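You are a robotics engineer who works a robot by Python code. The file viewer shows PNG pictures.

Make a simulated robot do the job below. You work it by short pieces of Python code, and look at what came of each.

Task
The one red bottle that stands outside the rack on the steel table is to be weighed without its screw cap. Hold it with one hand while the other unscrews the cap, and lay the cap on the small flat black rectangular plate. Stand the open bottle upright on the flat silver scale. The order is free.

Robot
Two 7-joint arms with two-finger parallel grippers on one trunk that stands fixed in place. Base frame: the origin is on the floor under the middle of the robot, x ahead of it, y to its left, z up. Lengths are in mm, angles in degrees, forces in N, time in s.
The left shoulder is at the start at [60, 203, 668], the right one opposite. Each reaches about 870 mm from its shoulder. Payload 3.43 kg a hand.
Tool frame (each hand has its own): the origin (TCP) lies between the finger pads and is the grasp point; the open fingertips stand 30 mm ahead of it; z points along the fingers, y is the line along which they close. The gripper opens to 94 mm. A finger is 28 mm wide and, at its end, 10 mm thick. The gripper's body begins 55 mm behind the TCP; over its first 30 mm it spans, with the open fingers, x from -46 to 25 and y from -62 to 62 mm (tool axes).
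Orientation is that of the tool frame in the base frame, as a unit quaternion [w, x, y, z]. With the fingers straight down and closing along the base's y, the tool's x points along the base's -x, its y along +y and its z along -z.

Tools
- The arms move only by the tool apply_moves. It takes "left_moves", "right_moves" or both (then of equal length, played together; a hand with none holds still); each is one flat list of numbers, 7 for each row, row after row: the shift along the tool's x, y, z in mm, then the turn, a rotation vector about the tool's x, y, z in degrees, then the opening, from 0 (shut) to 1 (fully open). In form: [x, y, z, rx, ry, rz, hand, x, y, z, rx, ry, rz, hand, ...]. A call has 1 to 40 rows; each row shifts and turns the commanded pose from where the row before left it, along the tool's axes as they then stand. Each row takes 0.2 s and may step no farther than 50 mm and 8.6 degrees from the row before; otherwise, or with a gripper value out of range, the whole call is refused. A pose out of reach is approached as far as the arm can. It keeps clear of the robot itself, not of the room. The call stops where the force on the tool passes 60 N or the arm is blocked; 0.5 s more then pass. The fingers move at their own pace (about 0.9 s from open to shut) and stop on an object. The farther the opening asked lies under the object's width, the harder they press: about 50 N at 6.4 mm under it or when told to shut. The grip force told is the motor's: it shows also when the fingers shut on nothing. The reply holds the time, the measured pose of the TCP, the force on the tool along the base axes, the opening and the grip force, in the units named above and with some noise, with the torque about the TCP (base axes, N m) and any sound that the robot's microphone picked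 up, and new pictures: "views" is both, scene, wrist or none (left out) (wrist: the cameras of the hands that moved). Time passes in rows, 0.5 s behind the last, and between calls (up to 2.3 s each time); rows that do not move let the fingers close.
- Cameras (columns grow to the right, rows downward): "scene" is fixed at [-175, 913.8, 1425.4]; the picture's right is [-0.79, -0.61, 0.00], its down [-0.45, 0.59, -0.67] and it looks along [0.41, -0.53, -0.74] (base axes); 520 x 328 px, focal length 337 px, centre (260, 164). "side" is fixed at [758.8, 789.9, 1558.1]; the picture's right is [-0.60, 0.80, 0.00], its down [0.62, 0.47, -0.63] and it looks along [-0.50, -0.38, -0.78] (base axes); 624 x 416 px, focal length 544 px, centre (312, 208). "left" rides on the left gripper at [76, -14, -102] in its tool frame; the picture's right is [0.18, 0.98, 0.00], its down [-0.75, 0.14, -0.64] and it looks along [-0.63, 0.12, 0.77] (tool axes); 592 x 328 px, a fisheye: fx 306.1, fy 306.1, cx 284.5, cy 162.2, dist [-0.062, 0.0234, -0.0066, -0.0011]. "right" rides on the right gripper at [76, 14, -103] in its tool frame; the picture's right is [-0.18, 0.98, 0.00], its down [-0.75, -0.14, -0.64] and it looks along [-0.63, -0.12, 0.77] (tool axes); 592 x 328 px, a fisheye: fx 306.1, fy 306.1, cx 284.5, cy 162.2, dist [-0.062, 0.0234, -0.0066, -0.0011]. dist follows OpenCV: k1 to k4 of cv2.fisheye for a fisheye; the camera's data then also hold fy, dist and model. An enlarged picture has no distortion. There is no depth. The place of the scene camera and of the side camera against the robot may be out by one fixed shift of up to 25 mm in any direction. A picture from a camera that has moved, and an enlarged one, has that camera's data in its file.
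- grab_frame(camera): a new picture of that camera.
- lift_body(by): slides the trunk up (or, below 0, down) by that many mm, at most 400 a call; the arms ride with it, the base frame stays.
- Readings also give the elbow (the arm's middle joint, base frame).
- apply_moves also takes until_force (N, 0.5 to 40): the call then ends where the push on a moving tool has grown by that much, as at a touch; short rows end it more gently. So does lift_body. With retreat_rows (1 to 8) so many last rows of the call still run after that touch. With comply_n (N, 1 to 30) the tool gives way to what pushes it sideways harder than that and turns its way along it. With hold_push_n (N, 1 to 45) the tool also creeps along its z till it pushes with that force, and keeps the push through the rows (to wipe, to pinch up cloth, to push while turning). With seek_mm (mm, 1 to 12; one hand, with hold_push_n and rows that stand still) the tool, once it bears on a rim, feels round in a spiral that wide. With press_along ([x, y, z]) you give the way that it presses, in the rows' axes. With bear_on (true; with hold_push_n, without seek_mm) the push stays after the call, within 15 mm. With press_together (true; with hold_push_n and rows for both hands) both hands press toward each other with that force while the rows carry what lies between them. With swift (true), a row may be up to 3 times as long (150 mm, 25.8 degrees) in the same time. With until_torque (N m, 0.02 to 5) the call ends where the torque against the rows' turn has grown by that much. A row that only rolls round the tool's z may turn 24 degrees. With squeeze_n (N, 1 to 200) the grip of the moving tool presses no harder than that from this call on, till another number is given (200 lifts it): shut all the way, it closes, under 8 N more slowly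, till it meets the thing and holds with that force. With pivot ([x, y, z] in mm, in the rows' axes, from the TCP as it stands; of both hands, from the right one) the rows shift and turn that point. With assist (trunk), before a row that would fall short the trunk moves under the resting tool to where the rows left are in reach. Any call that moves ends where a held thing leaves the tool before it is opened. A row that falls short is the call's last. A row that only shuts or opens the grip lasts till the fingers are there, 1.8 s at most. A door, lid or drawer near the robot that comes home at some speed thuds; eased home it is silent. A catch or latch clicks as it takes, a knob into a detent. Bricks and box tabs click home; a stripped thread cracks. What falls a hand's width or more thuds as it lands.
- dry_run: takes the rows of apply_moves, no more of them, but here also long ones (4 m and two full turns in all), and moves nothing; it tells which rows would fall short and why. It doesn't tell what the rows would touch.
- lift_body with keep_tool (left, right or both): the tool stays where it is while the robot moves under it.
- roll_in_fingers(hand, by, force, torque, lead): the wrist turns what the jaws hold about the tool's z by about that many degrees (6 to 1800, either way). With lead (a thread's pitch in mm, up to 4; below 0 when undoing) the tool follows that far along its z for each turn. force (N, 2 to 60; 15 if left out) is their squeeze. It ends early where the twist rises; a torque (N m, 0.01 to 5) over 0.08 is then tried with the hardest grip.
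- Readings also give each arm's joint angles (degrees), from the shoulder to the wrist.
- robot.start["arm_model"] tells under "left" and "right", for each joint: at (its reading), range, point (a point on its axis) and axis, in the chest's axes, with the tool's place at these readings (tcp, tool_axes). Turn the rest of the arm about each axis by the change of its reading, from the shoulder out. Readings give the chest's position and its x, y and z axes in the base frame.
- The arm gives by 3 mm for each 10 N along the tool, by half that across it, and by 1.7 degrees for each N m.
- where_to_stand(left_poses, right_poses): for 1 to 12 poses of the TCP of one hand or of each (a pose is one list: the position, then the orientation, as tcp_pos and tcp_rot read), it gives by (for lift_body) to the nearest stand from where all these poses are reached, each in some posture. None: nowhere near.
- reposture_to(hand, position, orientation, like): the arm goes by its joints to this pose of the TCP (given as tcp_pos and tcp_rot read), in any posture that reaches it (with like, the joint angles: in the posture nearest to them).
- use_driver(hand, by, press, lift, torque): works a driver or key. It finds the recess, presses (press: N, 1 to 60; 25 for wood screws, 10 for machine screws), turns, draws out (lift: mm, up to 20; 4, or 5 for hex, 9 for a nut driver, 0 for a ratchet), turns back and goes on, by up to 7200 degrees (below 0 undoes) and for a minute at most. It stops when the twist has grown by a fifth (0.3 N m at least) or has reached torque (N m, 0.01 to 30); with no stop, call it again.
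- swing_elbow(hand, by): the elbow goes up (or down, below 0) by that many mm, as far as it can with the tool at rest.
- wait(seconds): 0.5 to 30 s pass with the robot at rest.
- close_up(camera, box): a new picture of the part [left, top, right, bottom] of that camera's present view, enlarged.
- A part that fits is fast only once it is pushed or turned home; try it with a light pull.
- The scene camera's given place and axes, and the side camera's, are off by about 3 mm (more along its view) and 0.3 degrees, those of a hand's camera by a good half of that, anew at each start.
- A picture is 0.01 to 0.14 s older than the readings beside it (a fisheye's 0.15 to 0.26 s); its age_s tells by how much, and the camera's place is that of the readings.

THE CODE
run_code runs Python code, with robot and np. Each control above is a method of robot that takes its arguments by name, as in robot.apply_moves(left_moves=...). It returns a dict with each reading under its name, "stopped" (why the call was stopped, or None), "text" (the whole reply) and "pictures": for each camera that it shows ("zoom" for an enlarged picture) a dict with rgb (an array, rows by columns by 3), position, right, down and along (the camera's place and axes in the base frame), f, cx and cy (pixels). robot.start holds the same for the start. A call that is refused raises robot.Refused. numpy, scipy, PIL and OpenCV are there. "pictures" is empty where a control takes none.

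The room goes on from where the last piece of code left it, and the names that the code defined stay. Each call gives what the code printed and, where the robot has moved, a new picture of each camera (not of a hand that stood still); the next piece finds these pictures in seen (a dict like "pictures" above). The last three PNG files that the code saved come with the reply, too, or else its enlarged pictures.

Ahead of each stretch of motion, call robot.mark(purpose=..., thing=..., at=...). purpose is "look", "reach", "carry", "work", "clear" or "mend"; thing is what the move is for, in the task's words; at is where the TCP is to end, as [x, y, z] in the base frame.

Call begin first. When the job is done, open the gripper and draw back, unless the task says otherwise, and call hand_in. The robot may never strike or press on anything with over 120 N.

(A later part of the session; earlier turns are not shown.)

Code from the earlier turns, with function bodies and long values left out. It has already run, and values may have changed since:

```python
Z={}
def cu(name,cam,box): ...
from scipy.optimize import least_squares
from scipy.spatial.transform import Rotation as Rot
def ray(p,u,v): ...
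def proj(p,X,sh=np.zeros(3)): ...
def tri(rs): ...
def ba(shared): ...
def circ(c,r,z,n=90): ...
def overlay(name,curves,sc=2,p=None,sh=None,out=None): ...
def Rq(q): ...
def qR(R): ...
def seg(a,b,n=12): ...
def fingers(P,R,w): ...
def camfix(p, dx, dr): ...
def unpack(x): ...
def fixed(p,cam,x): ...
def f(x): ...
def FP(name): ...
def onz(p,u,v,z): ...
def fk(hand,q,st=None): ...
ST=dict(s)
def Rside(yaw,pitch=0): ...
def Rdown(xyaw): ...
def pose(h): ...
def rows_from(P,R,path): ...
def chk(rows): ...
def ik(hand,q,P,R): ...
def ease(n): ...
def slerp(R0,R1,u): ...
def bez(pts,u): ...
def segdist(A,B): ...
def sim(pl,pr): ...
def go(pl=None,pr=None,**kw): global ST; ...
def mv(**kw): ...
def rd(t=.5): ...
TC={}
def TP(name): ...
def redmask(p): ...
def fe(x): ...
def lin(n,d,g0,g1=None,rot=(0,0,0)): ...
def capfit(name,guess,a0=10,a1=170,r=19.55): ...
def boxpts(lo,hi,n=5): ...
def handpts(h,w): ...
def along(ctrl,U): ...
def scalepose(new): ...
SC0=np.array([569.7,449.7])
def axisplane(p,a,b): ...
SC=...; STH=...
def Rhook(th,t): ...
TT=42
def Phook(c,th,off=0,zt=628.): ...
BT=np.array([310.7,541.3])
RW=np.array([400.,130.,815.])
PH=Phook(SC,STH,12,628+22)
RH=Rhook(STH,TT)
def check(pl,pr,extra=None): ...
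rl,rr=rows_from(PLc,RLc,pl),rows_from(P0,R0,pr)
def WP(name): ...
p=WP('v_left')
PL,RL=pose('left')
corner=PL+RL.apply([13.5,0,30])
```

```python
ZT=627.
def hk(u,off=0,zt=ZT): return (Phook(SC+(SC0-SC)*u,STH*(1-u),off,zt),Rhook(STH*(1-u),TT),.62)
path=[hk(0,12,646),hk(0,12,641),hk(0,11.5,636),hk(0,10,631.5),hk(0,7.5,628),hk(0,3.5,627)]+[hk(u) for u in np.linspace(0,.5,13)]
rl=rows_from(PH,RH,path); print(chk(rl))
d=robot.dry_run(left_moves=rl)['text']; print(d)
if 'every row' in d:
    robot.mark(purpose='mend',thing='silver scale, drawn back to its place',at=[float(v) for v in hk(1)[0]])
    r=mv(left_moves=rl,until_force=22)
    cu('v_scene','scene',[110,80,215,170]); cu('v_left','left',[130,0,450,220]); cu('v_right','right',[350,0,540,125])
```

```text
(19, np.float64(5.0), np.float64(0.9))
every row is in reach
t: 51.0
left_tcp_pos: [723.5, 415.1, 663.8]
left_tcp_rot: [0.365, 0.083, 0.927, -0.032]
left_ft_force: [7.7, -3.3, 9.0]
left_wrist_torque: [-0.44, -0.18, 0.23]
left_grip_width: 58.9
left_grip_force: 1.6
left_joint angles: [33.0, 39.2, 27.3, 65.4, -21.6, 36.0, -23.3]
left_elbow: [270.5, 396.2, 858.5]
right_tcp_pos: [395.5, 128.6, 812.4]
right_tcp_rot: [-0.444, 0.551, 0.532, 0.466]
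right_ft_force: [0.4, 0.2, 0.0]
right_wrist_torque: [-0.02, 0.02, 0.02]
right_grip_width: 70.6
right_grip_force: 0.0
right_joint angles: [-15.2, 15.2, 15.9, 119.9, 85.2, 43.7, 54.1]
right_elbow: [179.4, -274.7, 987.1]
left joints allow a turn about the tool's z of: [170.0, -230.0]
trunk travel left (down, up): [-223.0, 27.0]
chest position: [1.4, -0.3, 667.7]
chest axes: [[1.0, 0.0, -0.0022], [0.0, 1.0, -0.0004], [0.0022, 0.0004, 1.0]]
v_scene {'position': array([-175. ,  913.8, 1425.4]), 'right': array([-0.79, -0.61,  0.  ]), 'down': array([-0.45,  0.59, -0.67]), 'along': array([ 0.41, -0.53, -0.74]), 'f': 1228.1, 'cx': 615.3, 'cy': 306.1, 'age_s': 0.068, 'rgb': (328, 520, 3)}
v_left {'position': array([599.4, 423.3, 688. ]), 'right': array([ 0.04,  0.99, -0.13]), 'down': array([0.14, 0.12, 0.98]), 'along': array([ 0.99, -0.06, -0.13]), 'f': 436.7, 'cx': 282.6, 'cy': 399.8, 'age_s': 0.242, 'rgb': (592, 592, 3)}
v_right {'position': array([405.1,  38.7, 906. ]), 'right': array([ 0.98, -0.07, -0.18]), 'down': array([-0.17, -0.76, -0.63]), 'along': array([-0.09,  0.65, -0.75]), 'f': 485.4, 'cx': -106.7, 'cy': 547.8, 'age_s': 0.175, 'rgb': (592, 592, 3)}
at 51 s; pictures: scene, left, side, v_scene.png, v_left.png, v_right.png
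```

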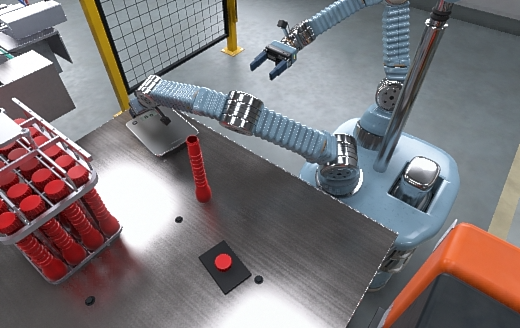

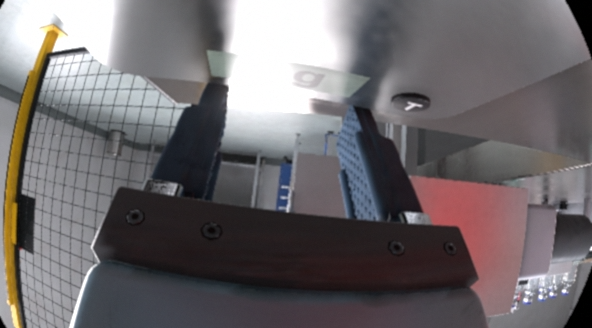

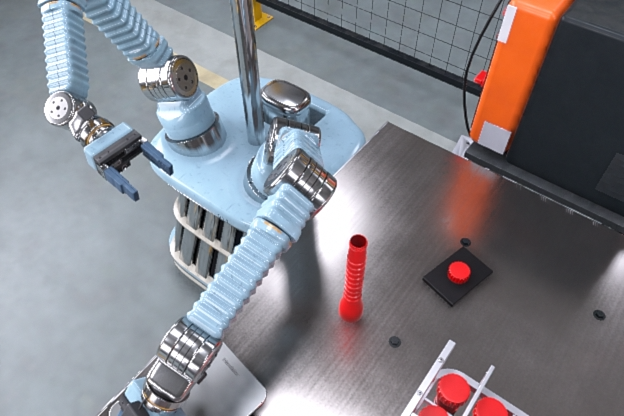

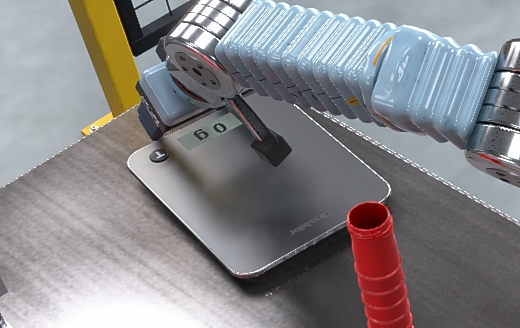

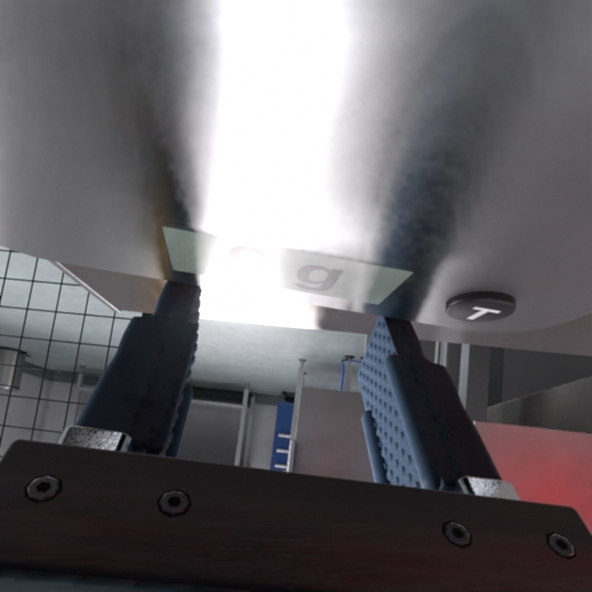

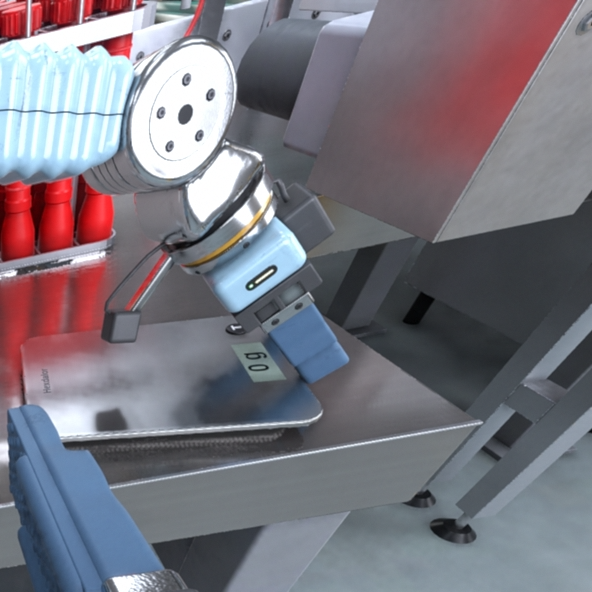

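```python
ps=FP('v_scene')
scalepose({'T':onz(ps,158,154,640),'d4':onz(ps,190,150,638.5),'d3':onz(ps,241,123,638.5),'hex':onz(ps,311,222,638.5)})
a=hk(.5); path=[hk(u) for u in np.linspace(.5,1,14)[1:]]
rl=rows_from(a[0],a[1],path)
r=mv(left_moves=rl,until_force=15)
cu('v_scene','scene',[110,85,220,175]); cu('v_left','left',[130,0,450,220]); cu('v_side','side',[130,300,310,416])
```

```text
scale centre [620.86 423.87] moved [ 51.16 -25.83] 57.3 turn -9.0 res 2.0
t: 53.4
left_tcp_pos: [700.6, 433.9, 665.8]
left_tcp_rot: [0.37, 0.031, 0.928, -0.017]
left_ft_force: [0.0, 0.0, -0.6]
left_wrist_torque: [-0.02, -0.02, -0.04]
left_grip_width: 58.9
left_grip_force: 0.1
left_joint angles: [33.8, 33.8, 23.6, 73.3, -21.5, 30.4, -16.9]
left_elbow: [251.8, 394.9, 881.2]
right_tcp_pos: [395.5, 129.3, 812.6]
right_tcp_rot: [-0.444, 0.55, 0.532, 0.466]
right_ft_force: [-0.1, 0.2, -0.1]
right_wrist_torque: [-0.02, 0.0, 0.01]
right_grip_width: 70.6
right_grip_force: 0.0
right_joint angles: [-15.2, 15.1, 15.9, 119.9, 85.2, 43.6, 54.2]
right_elbow: [176.5, -273.0, 986.3]
left joints allow a turn about the tool's z of: [180.0, -240.0]
trunk travel left (down, up): [-223.0, 27.0]
chest position: [1.5, 0.2, 667.6]
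chest axes: [[1.0, 0.0003, -0.0025], [-0.0003, 1.0, -0.0011], [0.0025, 0.0011, 1.0]]
stopped in row 9 (left hand): the force on the tool changed by as much as was asked; the commanded pose now lies on the row's line, as far along as the tool got
v_scene {'position': array([-175. ,  913.8, 1425.4]), 'right': array([-0.79, -0.61,  0.  ]), 'down': array([-0.45,  0.59, -0.67]), 'along': array([ 0.41, -0.53, -0.74]), 'f': 1228.1, 'cx': 606.2, 'cy': 287.9, 'age_s': 0.108, 'rgb': (328, 520, 3)}
v_left {'position': array([575.6, 427.4, 686.9]), 'right': array([-0.07,  0.99, -0.14]), 'down': array([0.12, 0.14, 0.98]), 'along': array([ 0.99,  0.05, -0.13]), 'f': 436.7, 'cx': 282.6, 'cy': 399.8, 'age_s': 0.248, 'rgb': (592, 592, 3)}
v_side {'position': array([ 758.8,  789.9, 1558.1]), 'right': array([-0.6,  0.8,  0. ]), 'down': array([ 0.62,  0.47, -0.63]), 'along': array([-0.5 , -0.38, -0.78]), 'f': 1887.2, 'cx': 630.9, 'cy': -305.1, 'age_s': 0.11, 'rgb': (416, 624, 3)}
at 53 s; pictures: scene, left, side, v_scene.png, v_left.png, v_side.png
```

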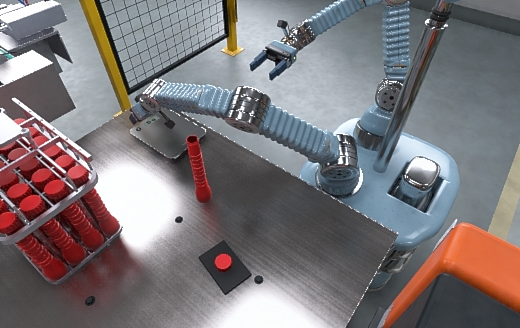

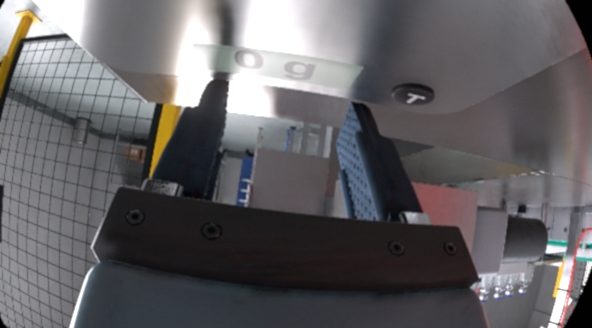

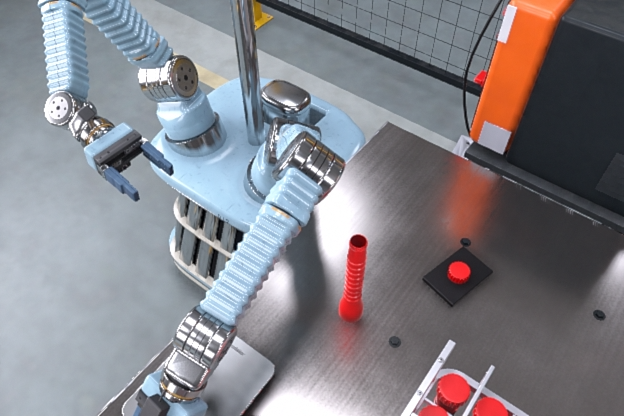

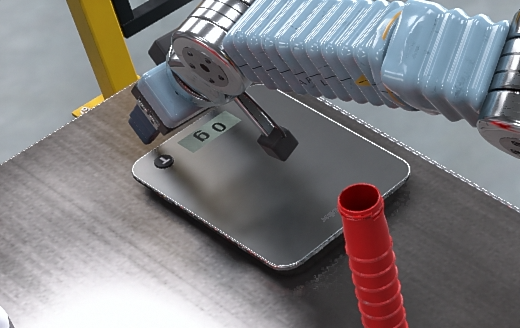

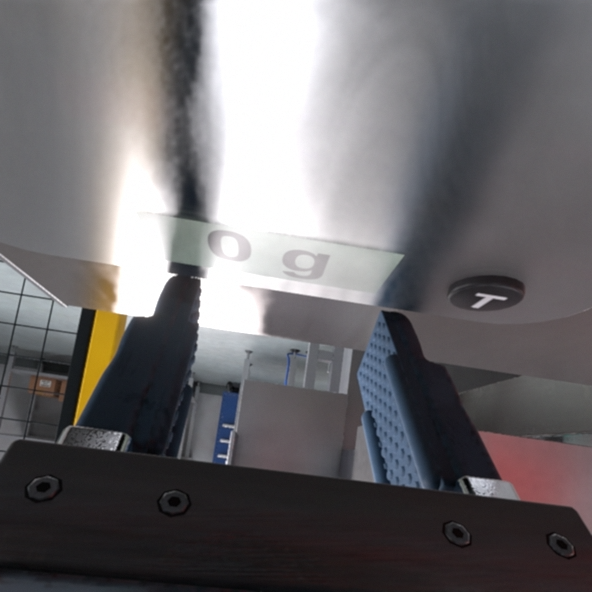

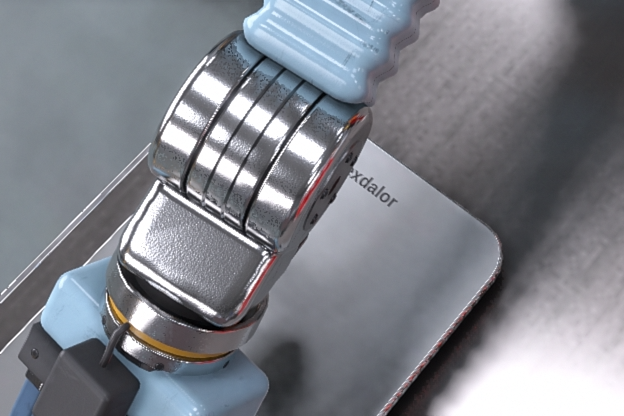

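```python
ps=FP('v_scene')
SC2,STH2=scalepose({'T':onz(ps,164,160,640.5),'d1':onz(ps,178,139,639),'d4':onz(ps,194,152,639),'d3':onz(ps,241,120,639),'hex':onz(FP('v_side'),364,182,639)})
p=WP('v_left'); PL,RL=pose('left'); corner=PL+RL.apply([13.5,0,30]); print('tip corner',corner)
for z in (633,635,637):
    D=[onz(p,*uv,z) for uv in [(139,212),(406,255),(374,294),(161,262),(60,263),(500,323)]]
    e=D[5]-D[4]; e/=np.linalg.norm(e); u=np.array([e[1],-e[0],0])
    print(z,'disp len',np.linalg.norm(D[0]-D[1]).round(1),'d1',D[2],'th',np.degrees(np.arctan2(u[1],u[0])).round(1),'tip beyond edge',((corner-D[4])@u).round(1),'T lateral',((onz(p,487,297,z+2)-corner)@e).round(1))
print(hk(.5+.5*8/13)[0])
cu('v_right','right',[380,20,500,110]);
```

```text
scale centre [590.66 422.3 ] moved [ 20.96 -27.4 ] 34.5 turn 0.1 res 1.9
tip corner [711.41 432.87 634.75]
633 disp len 67.4 d1 [704.93 458.09 633.  ] th 2.7 tip beyond edge -5.0 T lateral 55.1
635 disp len 64.9 d1 [700.03 456.94 635.  ] th 2.7 tip beyond edge 0.3 T lateral 53.0
637 disp len 62.4 d1 [695.12 455.79 637.  ] th 2.7 tip beyond edge 5.7 T lateral 50.9
[697.66 435.94 658.66]
v_right {'position': array([405.1,  39.5, 906.3]), 'right': array([ 0.98, -0.07, -0.17]), 'down': array([-0.17, -0.76, -0.63]), 'along': array([-0.09,  0.65, -0.75]), 'f': 879.9, 'cx': -289.1, 'cy': 665.5, 'age_s': 0.182, 'rgb': (592, 592, 3)}
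at 53 s; pictures: v_right.png
```

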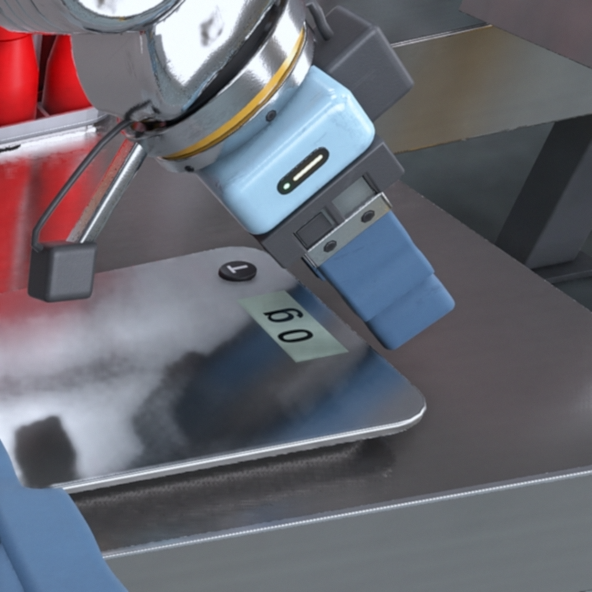

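```python
PL0,RL0=pose('left'); P0,R0=pose('right')
LF=np.array([110.,545.,950.]); RLF=Rdown(200)
N=23; nl=20; Ul=ease(nl); k0=9; Ur=ease(N-k0)
pl=[(p,slerp(RL0,RLF,np.clip((u-.08)/.92,0,1)),.62) for p,u in zip(along([PL0,PL0+[12,0,130],[600,370,980],[330,420,985],LF],Ul),Ul)]
pl+=[pl[-1]]*(N-nl)
RG=Rside(92,10); PG=np.array([*BT,750.]); PRE=PG-RG.apply([0,0,72])
pr=[(P0,R0,.75)]*k0+[(p,slerp(R0,RG,u),.75) for p,u in zip(along([P0,[335,230,805],PRE-RG.apply([0,0,110]),PRE],Ur),Ur)]
check(pl,pr)
rl,rr=rows_from(PL0,RL0,pl),rows_from(P0,R0,pr); print(chk(rl),chk(rr))
ext=[(PG,RG,.75),(PG+[0,0,50],RG,0),(np.array([575,422,800.]),Rside(68,10),0),(np.array([575,422,762.]),Rside(68,10),0)]
print(robot.dry_run(left_moves=rows_from(PL0,RL0,pl+[pl[-1]]*4),right_moves=rows_from(P0,R0,pr+ext))['text'])
```

```text
[701. 434. 674.] [396. 129. 813.] Lhand-bot 179 Larm-bot 63 hand-hand 247 Larm-Rhand 175 arm-arm 300 [ 34.  34.  24.  72. -21.  31. -17.] [120.  86.  43.  54.] 0.000 0.000
[701. 433. 697.] [396. 129. 813.] Lhand-bot 179 Larm-bot 68 hand-hand 248 Larm-Rhand 174 arm-arm 300 [ 33.  33.  24.  70. -21.  35. -17.] [120.  86.  43.  54.] 0.000 0.000
[695. 429. 733.] [396. 129. 813.] Lhand-bot 178 Larm-bot 76 hand-hand 248 Larm-Rhand 174 arm-arm 300 [ 32.  30.  25.  68. -21.  39. -16.] [120.  86.  43.  54.] 0.000 0.000
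[681. 424. 773.] [396. 129. 813.] Lhand-bot 187 Larm-bot 93 hand-hand 240 Larm-Rhand 173 arm-arm 300 [ 29.  28.  24.  64. -21.  48. -13.] [120.  86.  43.  54.] 0.000 0.000
[658. 419. 813.] [396. 129. 813.] Lhand-bot 195 Larm-bot 111 hand-hand 229 Larm-Rhand 175 arm-arm 300 [ 26.  25.  23.  61. -22.  56. -10.] [120.  86.  43.  54.] 0.000 0.000
[629. 415. 848.] [396. 129. 813.] Lhand-bot 182 Larm-bot 130 hand-hand 221 Larm-Rhand 181 arm-arm 300 [ 25.  21.  23.  60. -22.  64.  -8.] [120.  86.  43.  54.] 0.000 0.000
[594. 412. 878.] [396. 129. 813.] Lhand-bot 177 Larm-bot 148 hand-hand 220 Larm-Rhand 189 arm-arm 300 [ 24.  17.  23.  59. -21.  71.  -7.] [120.  86.  43.  54.] 0.000 0.000
[556. 412. 904.] [396. 129. 813.] Lhand-bot 168 Larm-bot 166 hand-hand 228 Larm-Rhand 200 arm-arm 300 [ 24.  13.  22.  60. -21.  77.  -6.] [120.  86.  43.  54.] 0.000 0.000
[514. 415. 924.] [396. 129. 813.] Lhand-bot 161 Larm-bot 184 hand-hand 231 Larm-Rhand 211 arm-arm 300 [ 25.   8.  22.  61. -19.  82.  -6.] [120.  86.  43.  54.] 0.000 0.000
[471. 420. 939.] [392. 136. 812.] Lhand-bot 162 Larm-bot 202 hand-hand 226 Larm-Rhand 216 arm-arm 300 [ 27.   4.  21.  62. -17.  88.  -6.] [120.  87.  42.  53.] 0.000 0.000
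[427. 428. 950.] [382. 154. 810.] Lhand-bot 128 Larm-bot 218 hand-hand 219 Larm-Rhand 210 arm-arm 300 [ 29.  -1.  20.  64. -15.  92.  -8.] [120.  90.  40.  51.] 0.000 0.000
[383. 437. 958.] [369. 180. 808.] Lhand-bot 98 Larm-bot 232 hand-hand 208 Larm-Rhand 202 arm-arm 297 [ 32.  -5.  17.  65. -13.  96. -11.] [120.  94.  37.  48.] 0.000 0.000
[339. 449. 963.] [358. 208. 804.] Lhand-bot 81 Larm-bot 244 hand-hand 198 Larm-Rhand 195 arm-arm 274 [ 34.  -9.  14.  66. -12. 100. -15.] [119.  99.  33.  44.] 0.000 0.000
[295. 463. 964.] [349. 237. 801.] Lhand-bot 81 Larm-bot 254 hand-hand 190 Larm-Rhand 181 arm-arm 252 [ 36. -12.  10.  67. -11. 104. -19.] [117. 104.  31.  40.] 0.000 0.000
[252. 478. 964.] [340. 266. 797.] Lhand-bot 88 Larm-bot 262 hand-hand 186 Larm-Rhand 172 arm-arm 233 [ 38. -15.   5.  68. -11. 107. -25.] [115. 109.  28.  36.] 0.000 0.000
[209. 496. 962.] [333. 295. 792.] Lhand-bot 108 Larm-bot 270 hand-hand 189 Larm-Rhand 166 arm-arm 215 [ 39. -17.  -0.  68. -12. 110. -30.] [111. 113.  26.  33.] 0.000 0.000
[169. 514. 958.] [328. 325. 787.] Lhand-bot 132 Larm-bot 276 hand-hand 193 Larm-Rhand 162 arm-arm 201 [ 41. -17.  -6.  67. -13. 111. -36.] [108. 116.  25.  30.] 0.000 0.000
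[138. 530. 954.] [323. 354. 783.] Lhand-bot 152 Larm-bot 281 hand-hand 199 Larm-Rhand 159 arm-arm 188 [ 42. -17. -11.  66. -15. 112. -42.] [103. 118.  23.  28.] 0.000 0.000
[117. 541. 951.] [319. 384. 778.] Lhand-bot 166 Larm-bot 284 hand-hand 201 Larm-Rhand 160 arm-arm 179 [ 43. -17. -14.  65. -16. 113. -45.] [ 98. 119.  22.  28.] 0.000 0.000
[110. 545. 950.] [316. 414. 772.] Lhand-bot 172 Larm-bot 285 hand-hand 197 Larm-Rhand 165 arm-arm 172 [ 43. -16. -15.  65. -16. 113. -47.] [ 93. 118.  20.  28.] 0.000 0.000
[110. 545. 950.] [314. 442. 767.] Lhand-bot 172 Larm-bot 285 hand-hand 192 Larm-Rhand 172 arm-arm 167 [ 43. -16. -15.  65. -16. 113. -47.] [ 86. 116.  18.  30.] 0.000 0.000
[110. 545. 950.] [313. 463. 764.] Lhand-bot 172 Larm-bot 285 hand-hand 191 Larm-Rhand 172 arm-arm 164 [ 43. -16. -15.  65. -16. 113. -47.] [ 82. 112.  15.  33.] 0.000 0.000
[110. 545. 950.] [313. 470. 763.] Lhand-bot 172 Larm-bot 285 hand-hand 189 Larm-Rhand 172 arm-arm 163 [ 43. -16. -15.  65. -16. 113. -47.] [ 80. 110.  15.  34.] 0.000 0.000
(23, np.float64(46.0), np.float64(3.2)) (23, np.float64(30.4), np.float64(0.4))
every row is in reach
at 53 s; pictures: scene, side
```

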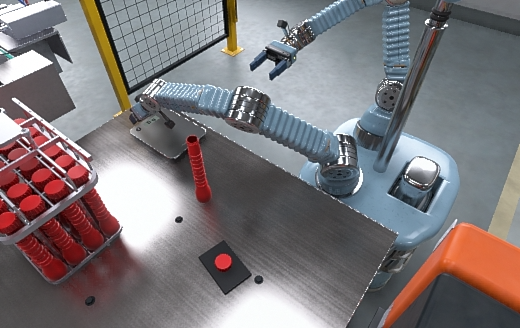

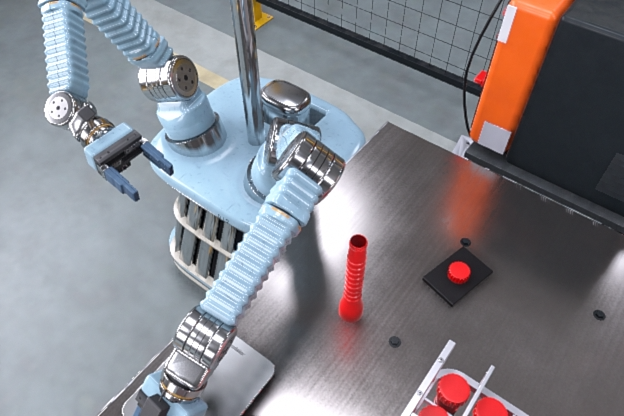

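```python
robot.mark(purpose='reach',thing='open red bottle',at=[float(v) for v in PG])
r=mv(left_moves=rl,right_moves=rr)
cu('h_right','right',[170,0,420,230]); cu('s_scene2'[:-1]+'_2','scene',[110,95,220,175]); cu('s_side_2','side',[130,300,310,416])
p=TP('h_right'); m=redmask(p); PR,RR=pose('right')
print('pred',RR.inv().apply(PG-PR))
overlay('h_right',[circ(BT,15.5,z) for z in (815,785,755,725,695)],p=WP('h_right'),sh=np.zeros(3))
```

```text
t: 58.4
left_tcp_pos: [111.7, 544.7, 951.0]
left_tcp_rot: [-0.002, -0.172, 0.985, 0.002]
left_ft_force: [0.2, 0.4, -0.4]
left_wrist_torque: [0.01, -0.02, 0.0]
left_grip_width: 58.9
left_grip_force: 0.1
left_joint angles: [40.0, -16.8, -15.4, 64.5, -17.5, 113.5, -45.2]
left_elbow: [1.9, 285.2, 1003.3]
right_tcp_pos: [313.2, 468.4, 762.7]
right_tcp_rot: [-0.462, 0.53, 0.553, 0.446]
right_ft_force: [0.0, -0.2, -0.2]
right_wrist_torque: [0.01, 0.0, 0.01]
right_grip_width: 70.6
right_grip_force: 0.0
right_joint angles: [-46.4, 58.3, 25.0, 80.5, 110.3, 15.4, 34.2]
right_elbow: [263.2, -37.5, 890.7]
left joints allow a turn about the tool's z of: [130.0, -240.0]
right joints allow a turn about the tool's z of: [200.0, -250.0]
trunk travel left (down, up): [-223.0, 27.0]
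chest position: [0.8, 1.9, 667.9]
chest axes: [[1.0, 0.0, -0.0012], [0.0, 1.0, -0.0023], [0.0012, 0.0023, 1.0]]
h_right {'position': array([331.1, 380.5, 855.4]), 'right': array([ 0.98,  0.  , -0.18]), 'down': array([-0.11, -0.77, -0.63]), 'along': array([-0.14,  0.64, -0.76]), 'f': 591.3, 'cx': 266.6, 'cy': 417.7, 'age_s': 0.184, 'rgb': (592, 592, 3)}
s_scene_2 {'position': array([-175. ,  913.8, 1425.4]), 'right': array([-0.79, -0.61,  0.  ]), 'down': array([-0.45,  0.59, -0.67]), 'along': array([ 0.41, -0.53, -0.74]), 'f': 1381.6, 'cx': 649.5, 'cy': 282.9, 'age_s': 0.077, 'rgb': (328, 520, 3)}
s_side_2 {'position': array([ 758.8,  789.9, 1558.1]), 'right': array([-0.6,  0.8,  0. ]), 'down': array([ 0.62,  0.47, -0.63]), 'along': array([-0.5 , -0.38, -0.78]), 'f': 1887.2, 'cx': 630.9, 'cy': -305.1, 'age_s': 0.079, 'rgb': (416, 624, 3)}
pred [ 0.22  0.33 74.04]
at 58 s; pictures: scene, right, left, side, s_scene_2.png, s_side_2.png, o_h_right.png
```

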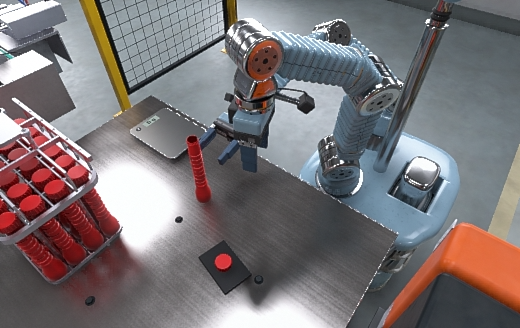

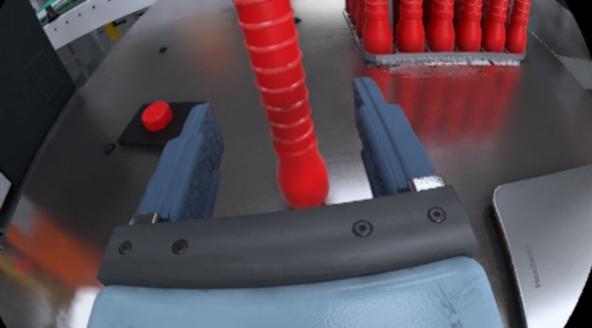

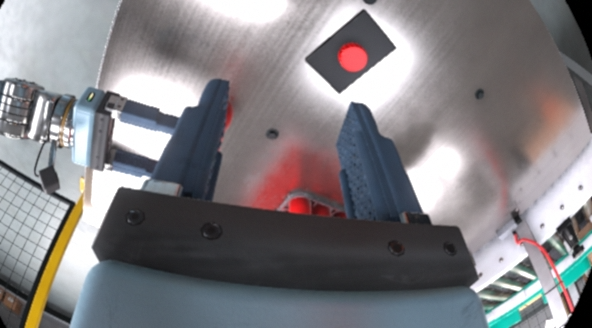

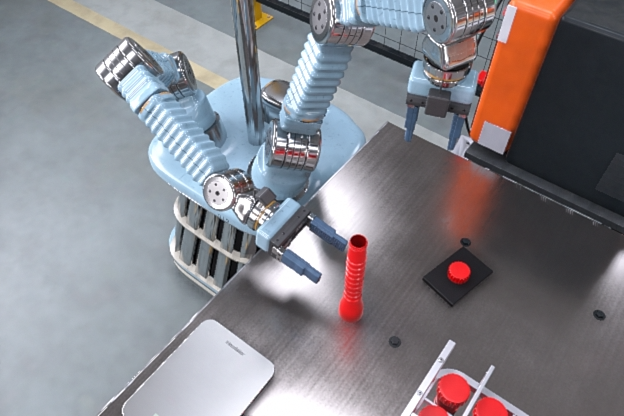

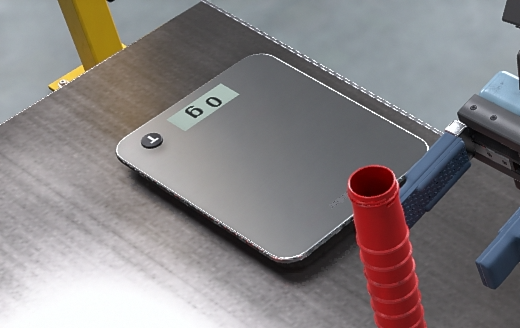

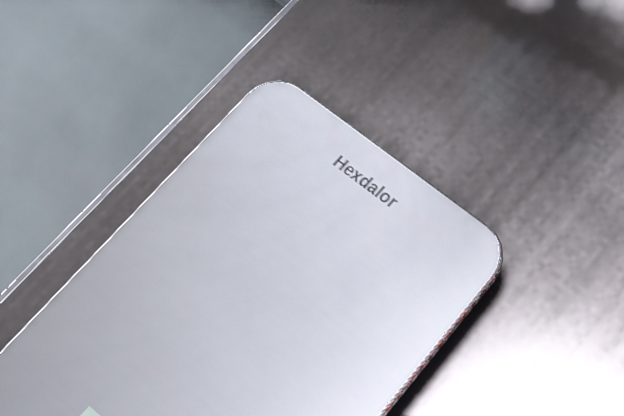

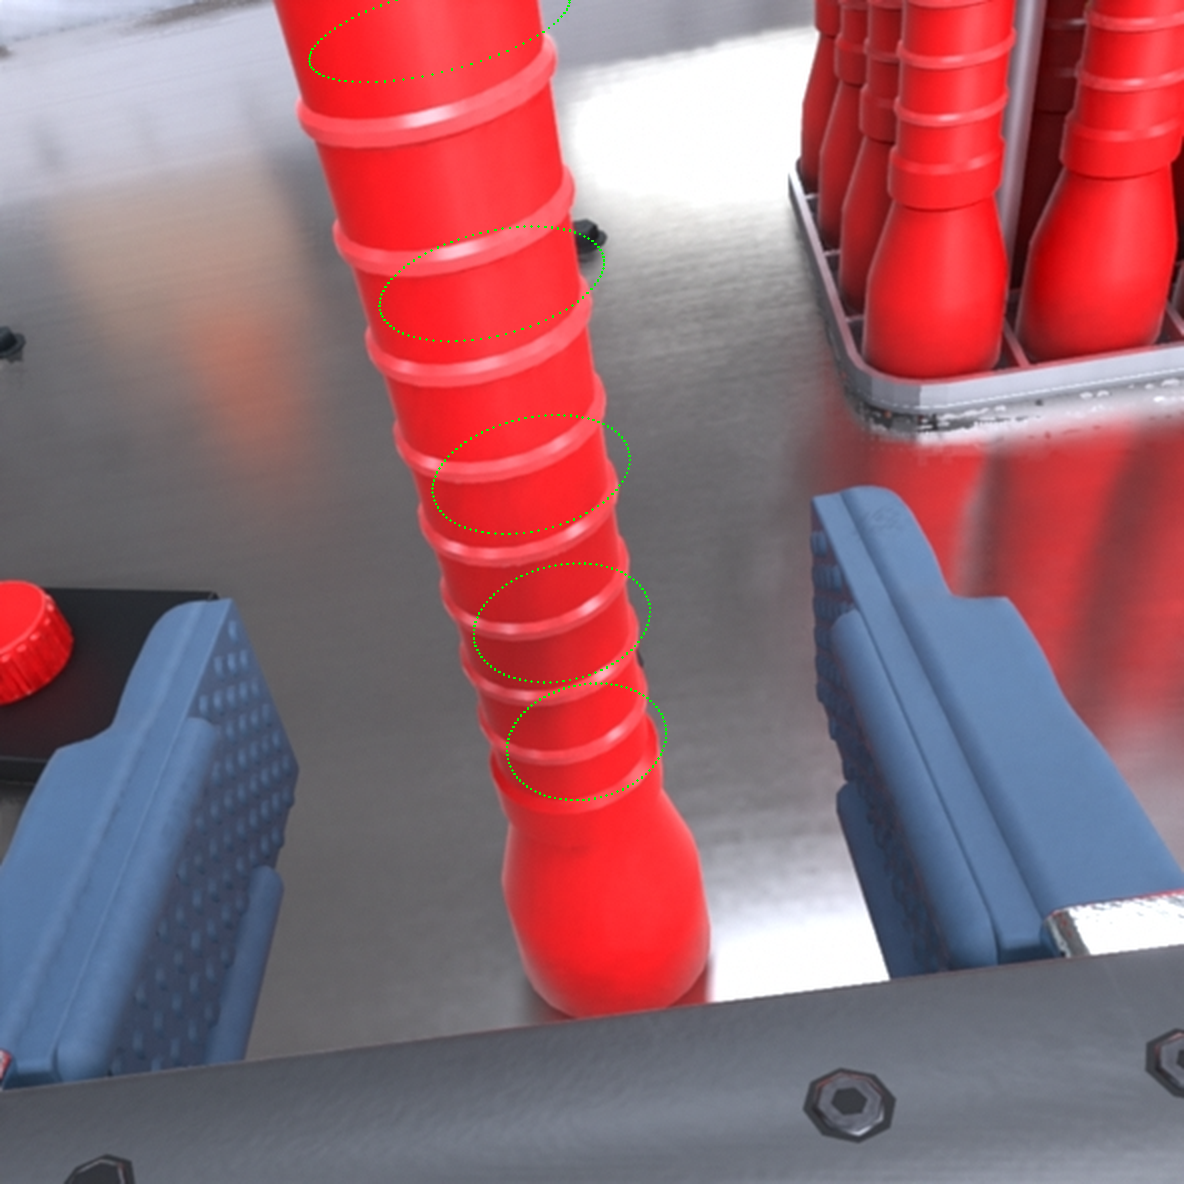

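```python
rd(.5)
cu('h_right','right',[170,0,420,230])
p=WP('h_right'); m=redmask(p); E=[]
for v in range(5,370,3):
    xs=np.where(m[v,100:370])[0]+100; E.append((xs.min(),v+.5,-1)); E.append((xs.max()+1,v+.5,1))
def fe(x):
    out=[]
    for u,v,sg in E:
        o,d=ray(p,u,v); n=np.array([d[1],-d[0]]); n/=np.linalg.norm(n); out.append(n@(o[:2]-x[:2])-sg*15.2)
    return out
q=least_squares(fe,BT,loss='soft_l1',f_scale=.2); PR,RR=pose('right'); DG=RR.inv().apply(np.array([*q.x,750.])-PR); print(q.x,np.median(np.abs(q.fun)),'in tool',DG)
pd=FP('s_side_2'); print('scale shift',onz(pd,365,181.5,639)-onz(pd,431,181,639),onz(pd,90,406,639)-onz(pd,157,405,639),onz(FP('s_scene_2'),151,140,640)-onz(FP('s_scene_2'),142,166,640))
```

```text
t: 59.0
left_tcp_pos: [111.8, 544.8, 951.0]
left_tcp_rot: [-0.002, -0.172, 0.985, 0.002]
left_ft_force: [0.2, -0.2, -0.5]
left_mean force: [0.32, -0.13, -0.04]
left_wrist_torque: [0.04, 0.0, 0.02]
left_grip_width: 58.9
left_grip_force: 0.0
left_joint angles: [40.0, -16.7, -15.4, 64.5, -17.5, 113.5, -45.2]
left_elbow: [1.9, 285.2, 1003.3]
right_tcp_pos: [313.4, 468.3, 762.9]
right_tcp_rot: [-0.461, 0.531, 0.553, 0.447]
right_ft_force: [-0.6, -0.2, 0.2]
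right_mean force: [0.1, -0.15, 0.15]
right_wrist_torque: [-0.01, -0.03, -0.01]
right_grip_width: 70.6
right_grip_force: 0.0
right_joint angles: [-46.5, 58.2, 24.9, 80.5, 110.6, 15.5, 34.0]
right_elbow: [263.2, -37.5, 890.7]
trunk travel left (down, up): [-223.0, 27.0]
chest position: [0.8, 1.9, 667.9]
chest axes: [[1.0, 0.0, -0.0012], [0.0, 1.0, -0.0022], [0.0012, 0.0022, 1.0]]
h_right {'position': array([331.3, 380.3, 855.5]), 'right': array([ 0.98,  0.  , -0.18]), 'down': array([-0.11, -0.77, -0.63]), 'along': array([-0.14,  0.64, -0.75]), 'f': 591.3, 'cx': 266.6, 'cy': 417.7, 'age_s': 0.193, 'rgb': (592, 592, 3)}
[308.41 540.51] 0.37624462953075266 in tool [ 0.   -2.41 73.48]
scale shift [ 20.64 -26.8    0.  ] [ 19.55 -25.03   0.  ] [ 19.61 -24.86   0.  ]
at 59 s; pictures: scene, side, h_right.png
```

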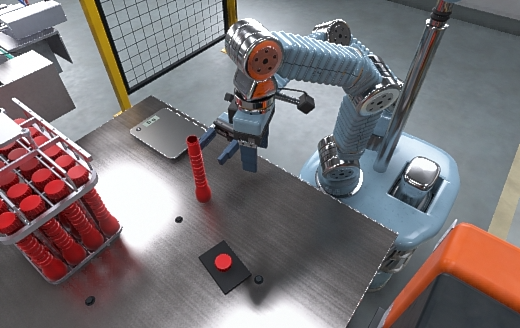

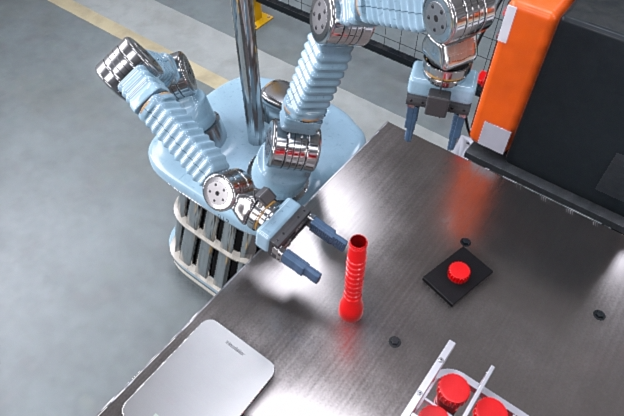

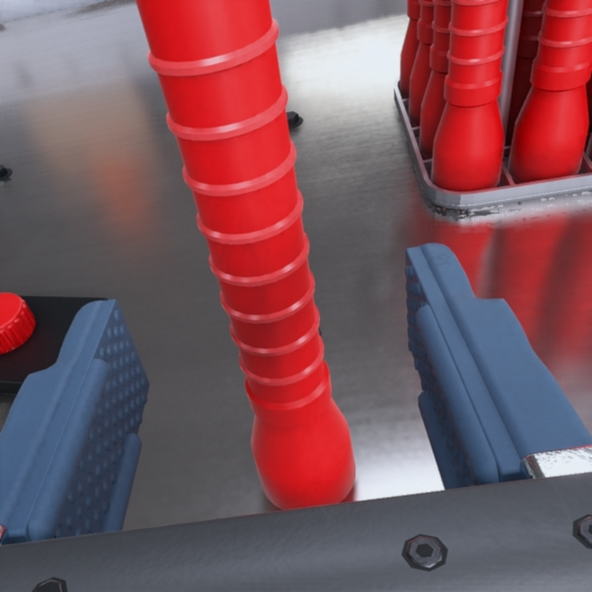

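```python
robot.mark(purpose='reach',thing='open red bottle',at=[308.4,540.5,750.])
r=mv(right_moves=lin(7,[0,-2.3,73.5],.75,.55))
if not r['stopped']:
    r=mv(right_moves=[0,0,0,0,0,0,0.0]*2)
    cu('q_side','side',[270,190,410,340]); cu('q_scene','scene',[160,105,260,215]); cu('ref_right','right',[170,0,400,220])
```

```text
t: 60.7
left_tcp_pos: [111.8, 544.7, 951.0]
left_tcp_rot: [-0.002, -0.172, 0.985, 0.002]
left_ft_force: [0.6, -0.2, 0.6]
left_wrist_torque: [-0.02, 0.03, 0.03]
left_grip_width: 58.9
left_grip_force: 0.1
left_joint angles: [40.0, -16.8, -15.3, 64.6, -17.5, 113.5, -45.1]
left_elbow: [3.3, 287.0, 997.8]
right_tcp_pos: [309.8, 541.4, 748.6]
right_tcp_rot: [-0.461, 0.535, 0.549, 0.446]
right_ft_force: [0.3, 0.5, 0.5]
right_wrist_torque: [0.03, -0.02, -0.01]
right_grip_width: 53.3
right_grip_force: 0.0
right_joint angles: [-54.0, 70.5, 23.4, 59.7, 84.7, 12.3, 61.6]
right_elbow: [243.1, 31.0, 844.2]
right joints allow a turn about the tool's z of: [110.0, -360.0]
trunk travel left (down, up): [-223.0, 27.0]
chest position: [0.8, 2.1, 667.9]
chest axes: [[1.0, 0.0, -0.0011], [0.0, 1.0, -0.0026], [0.0011, 0.0026, 1.0]]
t: 61.7
left_tcp_pos: [111.8, 544.7, 951.0]
left_tcp_rot: [-0.002, -0.172, 0.985, 0.002]
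left_ft_force: [-0.2, -0.2, 0.7]
left_mean force: [-0.05, 0.0, -0.26]
left_wrist_torque: [0.02, 0.01, -0.01]
left_grip_width: 58.9
left_grip_force: 0.1
left_joint angles: [40.0, -16.8, -15.4, 64.6, -17.5, 113.5, -45.1]
left_elbow: [3.3, 287.0, 997.8]
right_tcp_pos: [309.6, 541.7, 748.7]
right_tcp_rot: [-0.462, 0.531, 0.551, 0.447]
right_ft_force: [0.5, 0.1, 1.6]
right_mean force: [0.16, -0.06, 0.35]
right_wrist_torque: [0.02, -0.07, 0.0]
right_grip_width: 30.5
right_grip_force: 50.3
right_joint angles: [-54.2, 70.6, 23.0, 59.4, 84.1, 12.9, 62.2]
right_elbow: [245.0, 30.2, 841.9]
right joints allow a turn about the tool's z of: [110.0, -360.0]
trunk travel left (down, up): [-223.0, 27.0]
chest position: [0.7, 2.0, 667.9]
chest axes: [[1.0, 0.0, -0.0011], [0.0, 1.0, -0.0024], [0.0011, 0.0024, 1.0]]
q_side {'position': array([ 758.8,  789.9, 1558.1]), 'right': array([-0.6,  0.8,  0. ]), 'down': array([ 0.62,  0.47, -0.63]), 'along': array([-0.5 , -0.38, -0.78]), 'f': 1509.8, 'cx': 234.3, 'cy': 49.9, 'age_s': 0.073, 'rgb': (416, 624, 3)}
q_scene {'position': array([-175. ,  913.8, 1425.4]), 'right': array([-0.79, -0.61,  0.  ]), 'down': array([-0.45,  0.59, -0.67]), 'along': array([ 0.41, -0.53, -0.74]), 'f': 1004.8, 'cx': 409.1, 'cy': 175.9, 'age_s': 0.071, 'rgb': (328, 520, 3)}
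ref_right {'position': array([327.2, 453.6, 843. ]), 'right': array([ 0.98,  0.  , -0.18]), 'down': array([-0.11, -0.77, -0.63]), 'along': array([-0.14,  0.64, -0.75]), 'f': 652.7, 'cx': 294.3, 'cy': 438.4, 'age_s': 0.178, 'rgb': (592, 592, 3)}
at 62 s; pictures: scene, right, side, q_side.png, q_scene.png, ref_right.png
```

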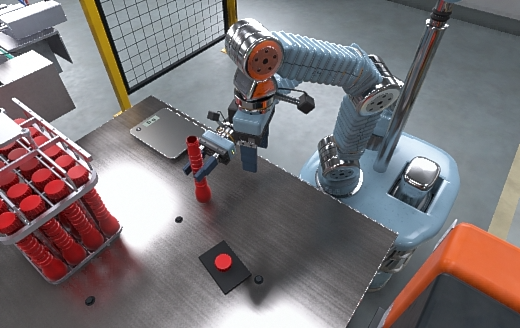

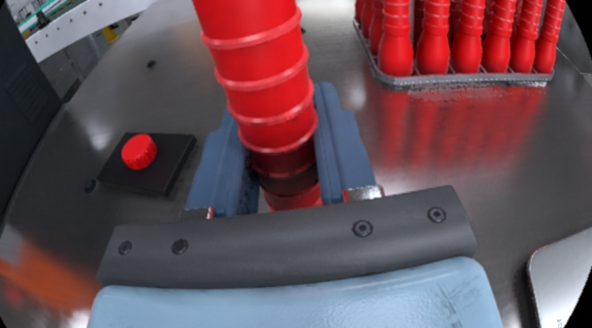

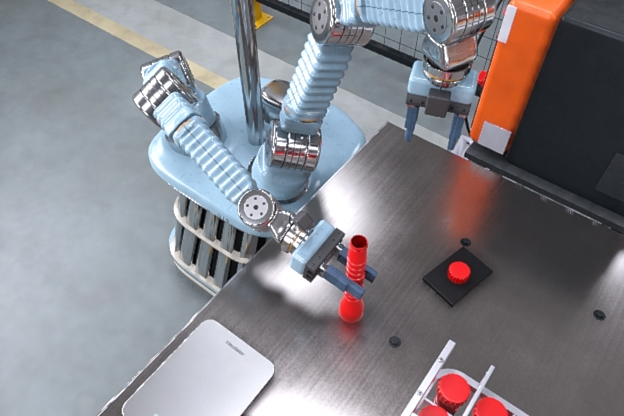

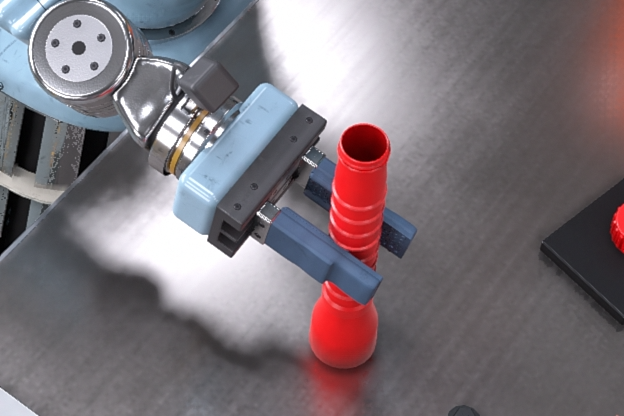

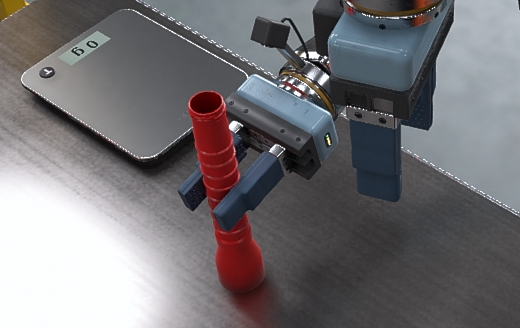

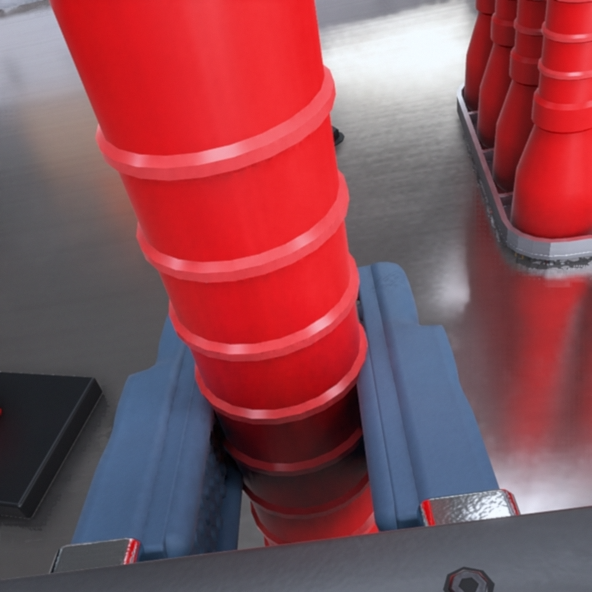

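```python
P0,R0=pose('right')
END=np.array([578.,423.,748.7+16+10]); MID=np.array([425.,492.,748.7+60])
def Ryaw(a): return Rot.from_euler('z',a,degrees=True)*R0
def yw(p): return Ryaw(-22*np.clip((p[0]-P0[0])/(END[0]-P0[0]),0,1)**1.3)
p1=[(p,yw(p),0.) for p in along([P0,P0+[0,0,55],[350,524,809],MID],ease(9))]
p2=[(p,yw(p),0.) for p in along([MID,[540,440,810],END+[0,0,38],END],ease(10))]
q=ST['right_joint angles']
SET=END-[0,0,10]
for a in p1+p2+[(SET+yw(END).apply([0,0,-d]),yw(END),1) for d in (0,30,60,90,120,150)]:
    q,e=ik('right',q,a[0],a[1]); print(a[0].round(),q.round(),round(e,3))
d=robot.dry_run(right_moves=rows_from(P0,R0,p1+p2+[(END-[0,0,14],yw(END),0)]))['text']; print(d)
if 'every row' in d:
    robot.mark(purpose='carry',thing='open red bottle',at=[float(v) for v in SET])
    r=mv(right_moves=rows_from(P0,R0,p1))
    a=robot.close_up(camera='right',box=[170,0,400,220])['pictures']['zoom']
    box=(slice(0,250),slice(20,380)); diff=(redmask(a)[box]!=redmask(Z['ref_right'])[box]).mean(); print('outline change',diff)
    if not r['stopped'] and diff<.01 and np.linalg.norm(r['right_ft_force'])<3:
        r=mv(right_moves=rows_from(p1[-1][0],p1[-1][1],p2))
    cu('q_side','side',[110,250,310,416]); cu('q_scene','scene',[112,75,215,175]); cu('q_right','right',[170,0,400,220])
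```

```text
[310. 542. 757.] [-55.  70.  21.  59.  82.  14.  66.] 0.0
[314. 540. 775.] [-57.  69.  17.  57.  78.  16.  74.] 0.0
[326. 535. 792.] [-59.  67.  12.  55.  75.  18.  81.] 0.0
[343. 527. 801.] [-58.  67.  10.  54.  73.  20.  85.] 0.0
[362. 519. 805.] [-58.  66.   8.  53.  73.  21.  87.] 0.0
[381. 511. 808.] [-57.  66.   7.  53.  72.  22.  87.] 0.0
[400. 503. 808.] [-56.  66.   6.  52.  72.  22.  88.] 0.0
[418. 495. 809.] [-55.  66.   6.  52.  71.  22.  89.] 0.0
[425. 492. 809.] [-54.  66.   5.  51.  71.  22.  89.] 0.0
[432. 489. 809.] [-54.  66.   5.  51.  71.  22.  89.] 0.0
[450. 481. 809.] [-53.  66.   4.  50.  71.  22.  90.] 0.0
[470. 472. 809.] [-52.  66.   3.  49.  71.  23.  91.] 0.0
[490. 463. 809.] [-51.  67.   1.  48.  70.  23.  93.] 0.0
[510. 454. 809.] [-51.  67.   0.  46.  69.  23.  94.] 0.0
[530. 445. 808.] [-50.  68.  -2.  44.  69.  23.  96.] 0.0
[549. 436. 806.] [-49.  69.  -3.  42.  68.  23.  98.] 0.0
[568. 427. 798.] [-48.  70.  -3.  41.  68.  22.  98.] 0.0
[577. 423. 782.] [-46.  71.  -1.  42.  70.  21.  93.] 0.0
[578. 423. 775.] [-45.  71.   1.  43.  71.  20.  91.] 0.0
[578. 423. 765.] [-44.  71.   3.  45.  73.  19.  87.] 0.0
[568. 395. 770.] [-38.  64.  13.  58.  80.  14.  71.] 0.0
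[558. 367. 775.] [-32.  59.  22.  68.  88.  11.  56.] 0.0
[548. 340. 780.] [-27.  55.  27.  76. 100.   9.  40.] 0.0
[538. 312. 785.] [-25.  50.  26.  83. 109.  12.  33.] 0.0
[527. 284. 791.] [-23.  45.  24.  90. 112.  14.  31.] 0.0
every row is in reach
t: 64.0
left_tcp_pos: [111.8, 544.7, 951.0]
left_tcp_rot: [-0.002, -0.172, 0.985, 0.002]
left_ft_force: [-0.4, 1.2, 0.8]
left_wrist_torque: [0.02, -0.02, -0.01]
left_grip_width: 58.9
left_grip_force: 0.1
left_joint angles: [40.0, -16.8, -15.4, 64.5, -17.5, 113.5, -45.2]
left_elbow: [3.3, 287.0, 997.8]
right_tcp_pos: [424.6, 490.5, 809.3]
right_tcp_rot: [-0.432, 0.568, 0.517, 0.473]
right_ft_force: [-0.3, 0.3, -0.2]
right_wrist_torque: [0.01, -0.01, 0.01]
right_grip_width: 30.5
right_grip_force: 50.1
right_joint angles: [-54.3, 65.2, 5.4, 51.7, 70.2, 22.1, 90.2]
right_elbow: [249.2, 10.8, 863.3]
right joints allow a turn about the tool's z of: [80.0, -340.0]
trunk travel left (down, up): [-223.0, 27.0]
chest position: [0.9, 2.0, 667.9]
chest axes: [[1.0, 0.0, -0.0013], [0.0, 1.0, -0.0024], [0.0013, 0.0024, 1.0]]
outline change 0.1287222222222222
q_side {'position': array([ 758.8,  789.9, 1558.1]), 'right': array([-0.6,  0.8,  0. ]), 'down': array([ 0.62,  0.47, -0.63]), 'along': array([-0.5 , -0.38, -0.78]), 'f': 1364.2, 'cx': 567.6, 'cy': -105.3, 'age_s': 0.117, 'rgb': (416, 624, 3)}
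q_scene {'position': array([-175. ,  913.8, 1425.4]), 'right': array([-0.79, -0.61,  0.  ]), 'down': array([-0.45,  0.59, -0.67]), 'along': array([ 0.41, -0.53, -0.74]), 'f': 1105.3, 'cx': 576.5, 'cy': 291.9, 'age_s': 0.115, 'rgb': (328, 520, 3)}
q_right {'position': array([431.8, 401.9, 903.7]), 'right': array([ 0.97, -0.12, -0.18]), 'down': array([-0.21, -0.75, -0.63]), 'along': array([-0.06,  0.65, -0.76]), 'f': 652.7, 'cx': 294.3, 'cy': 438.4, 'age_s': 0.189, 'rgb': (592, 592, 3)}
at 64 s; pictures: scene, right, side, q_side.png, q_scene.png, q_right.png
```

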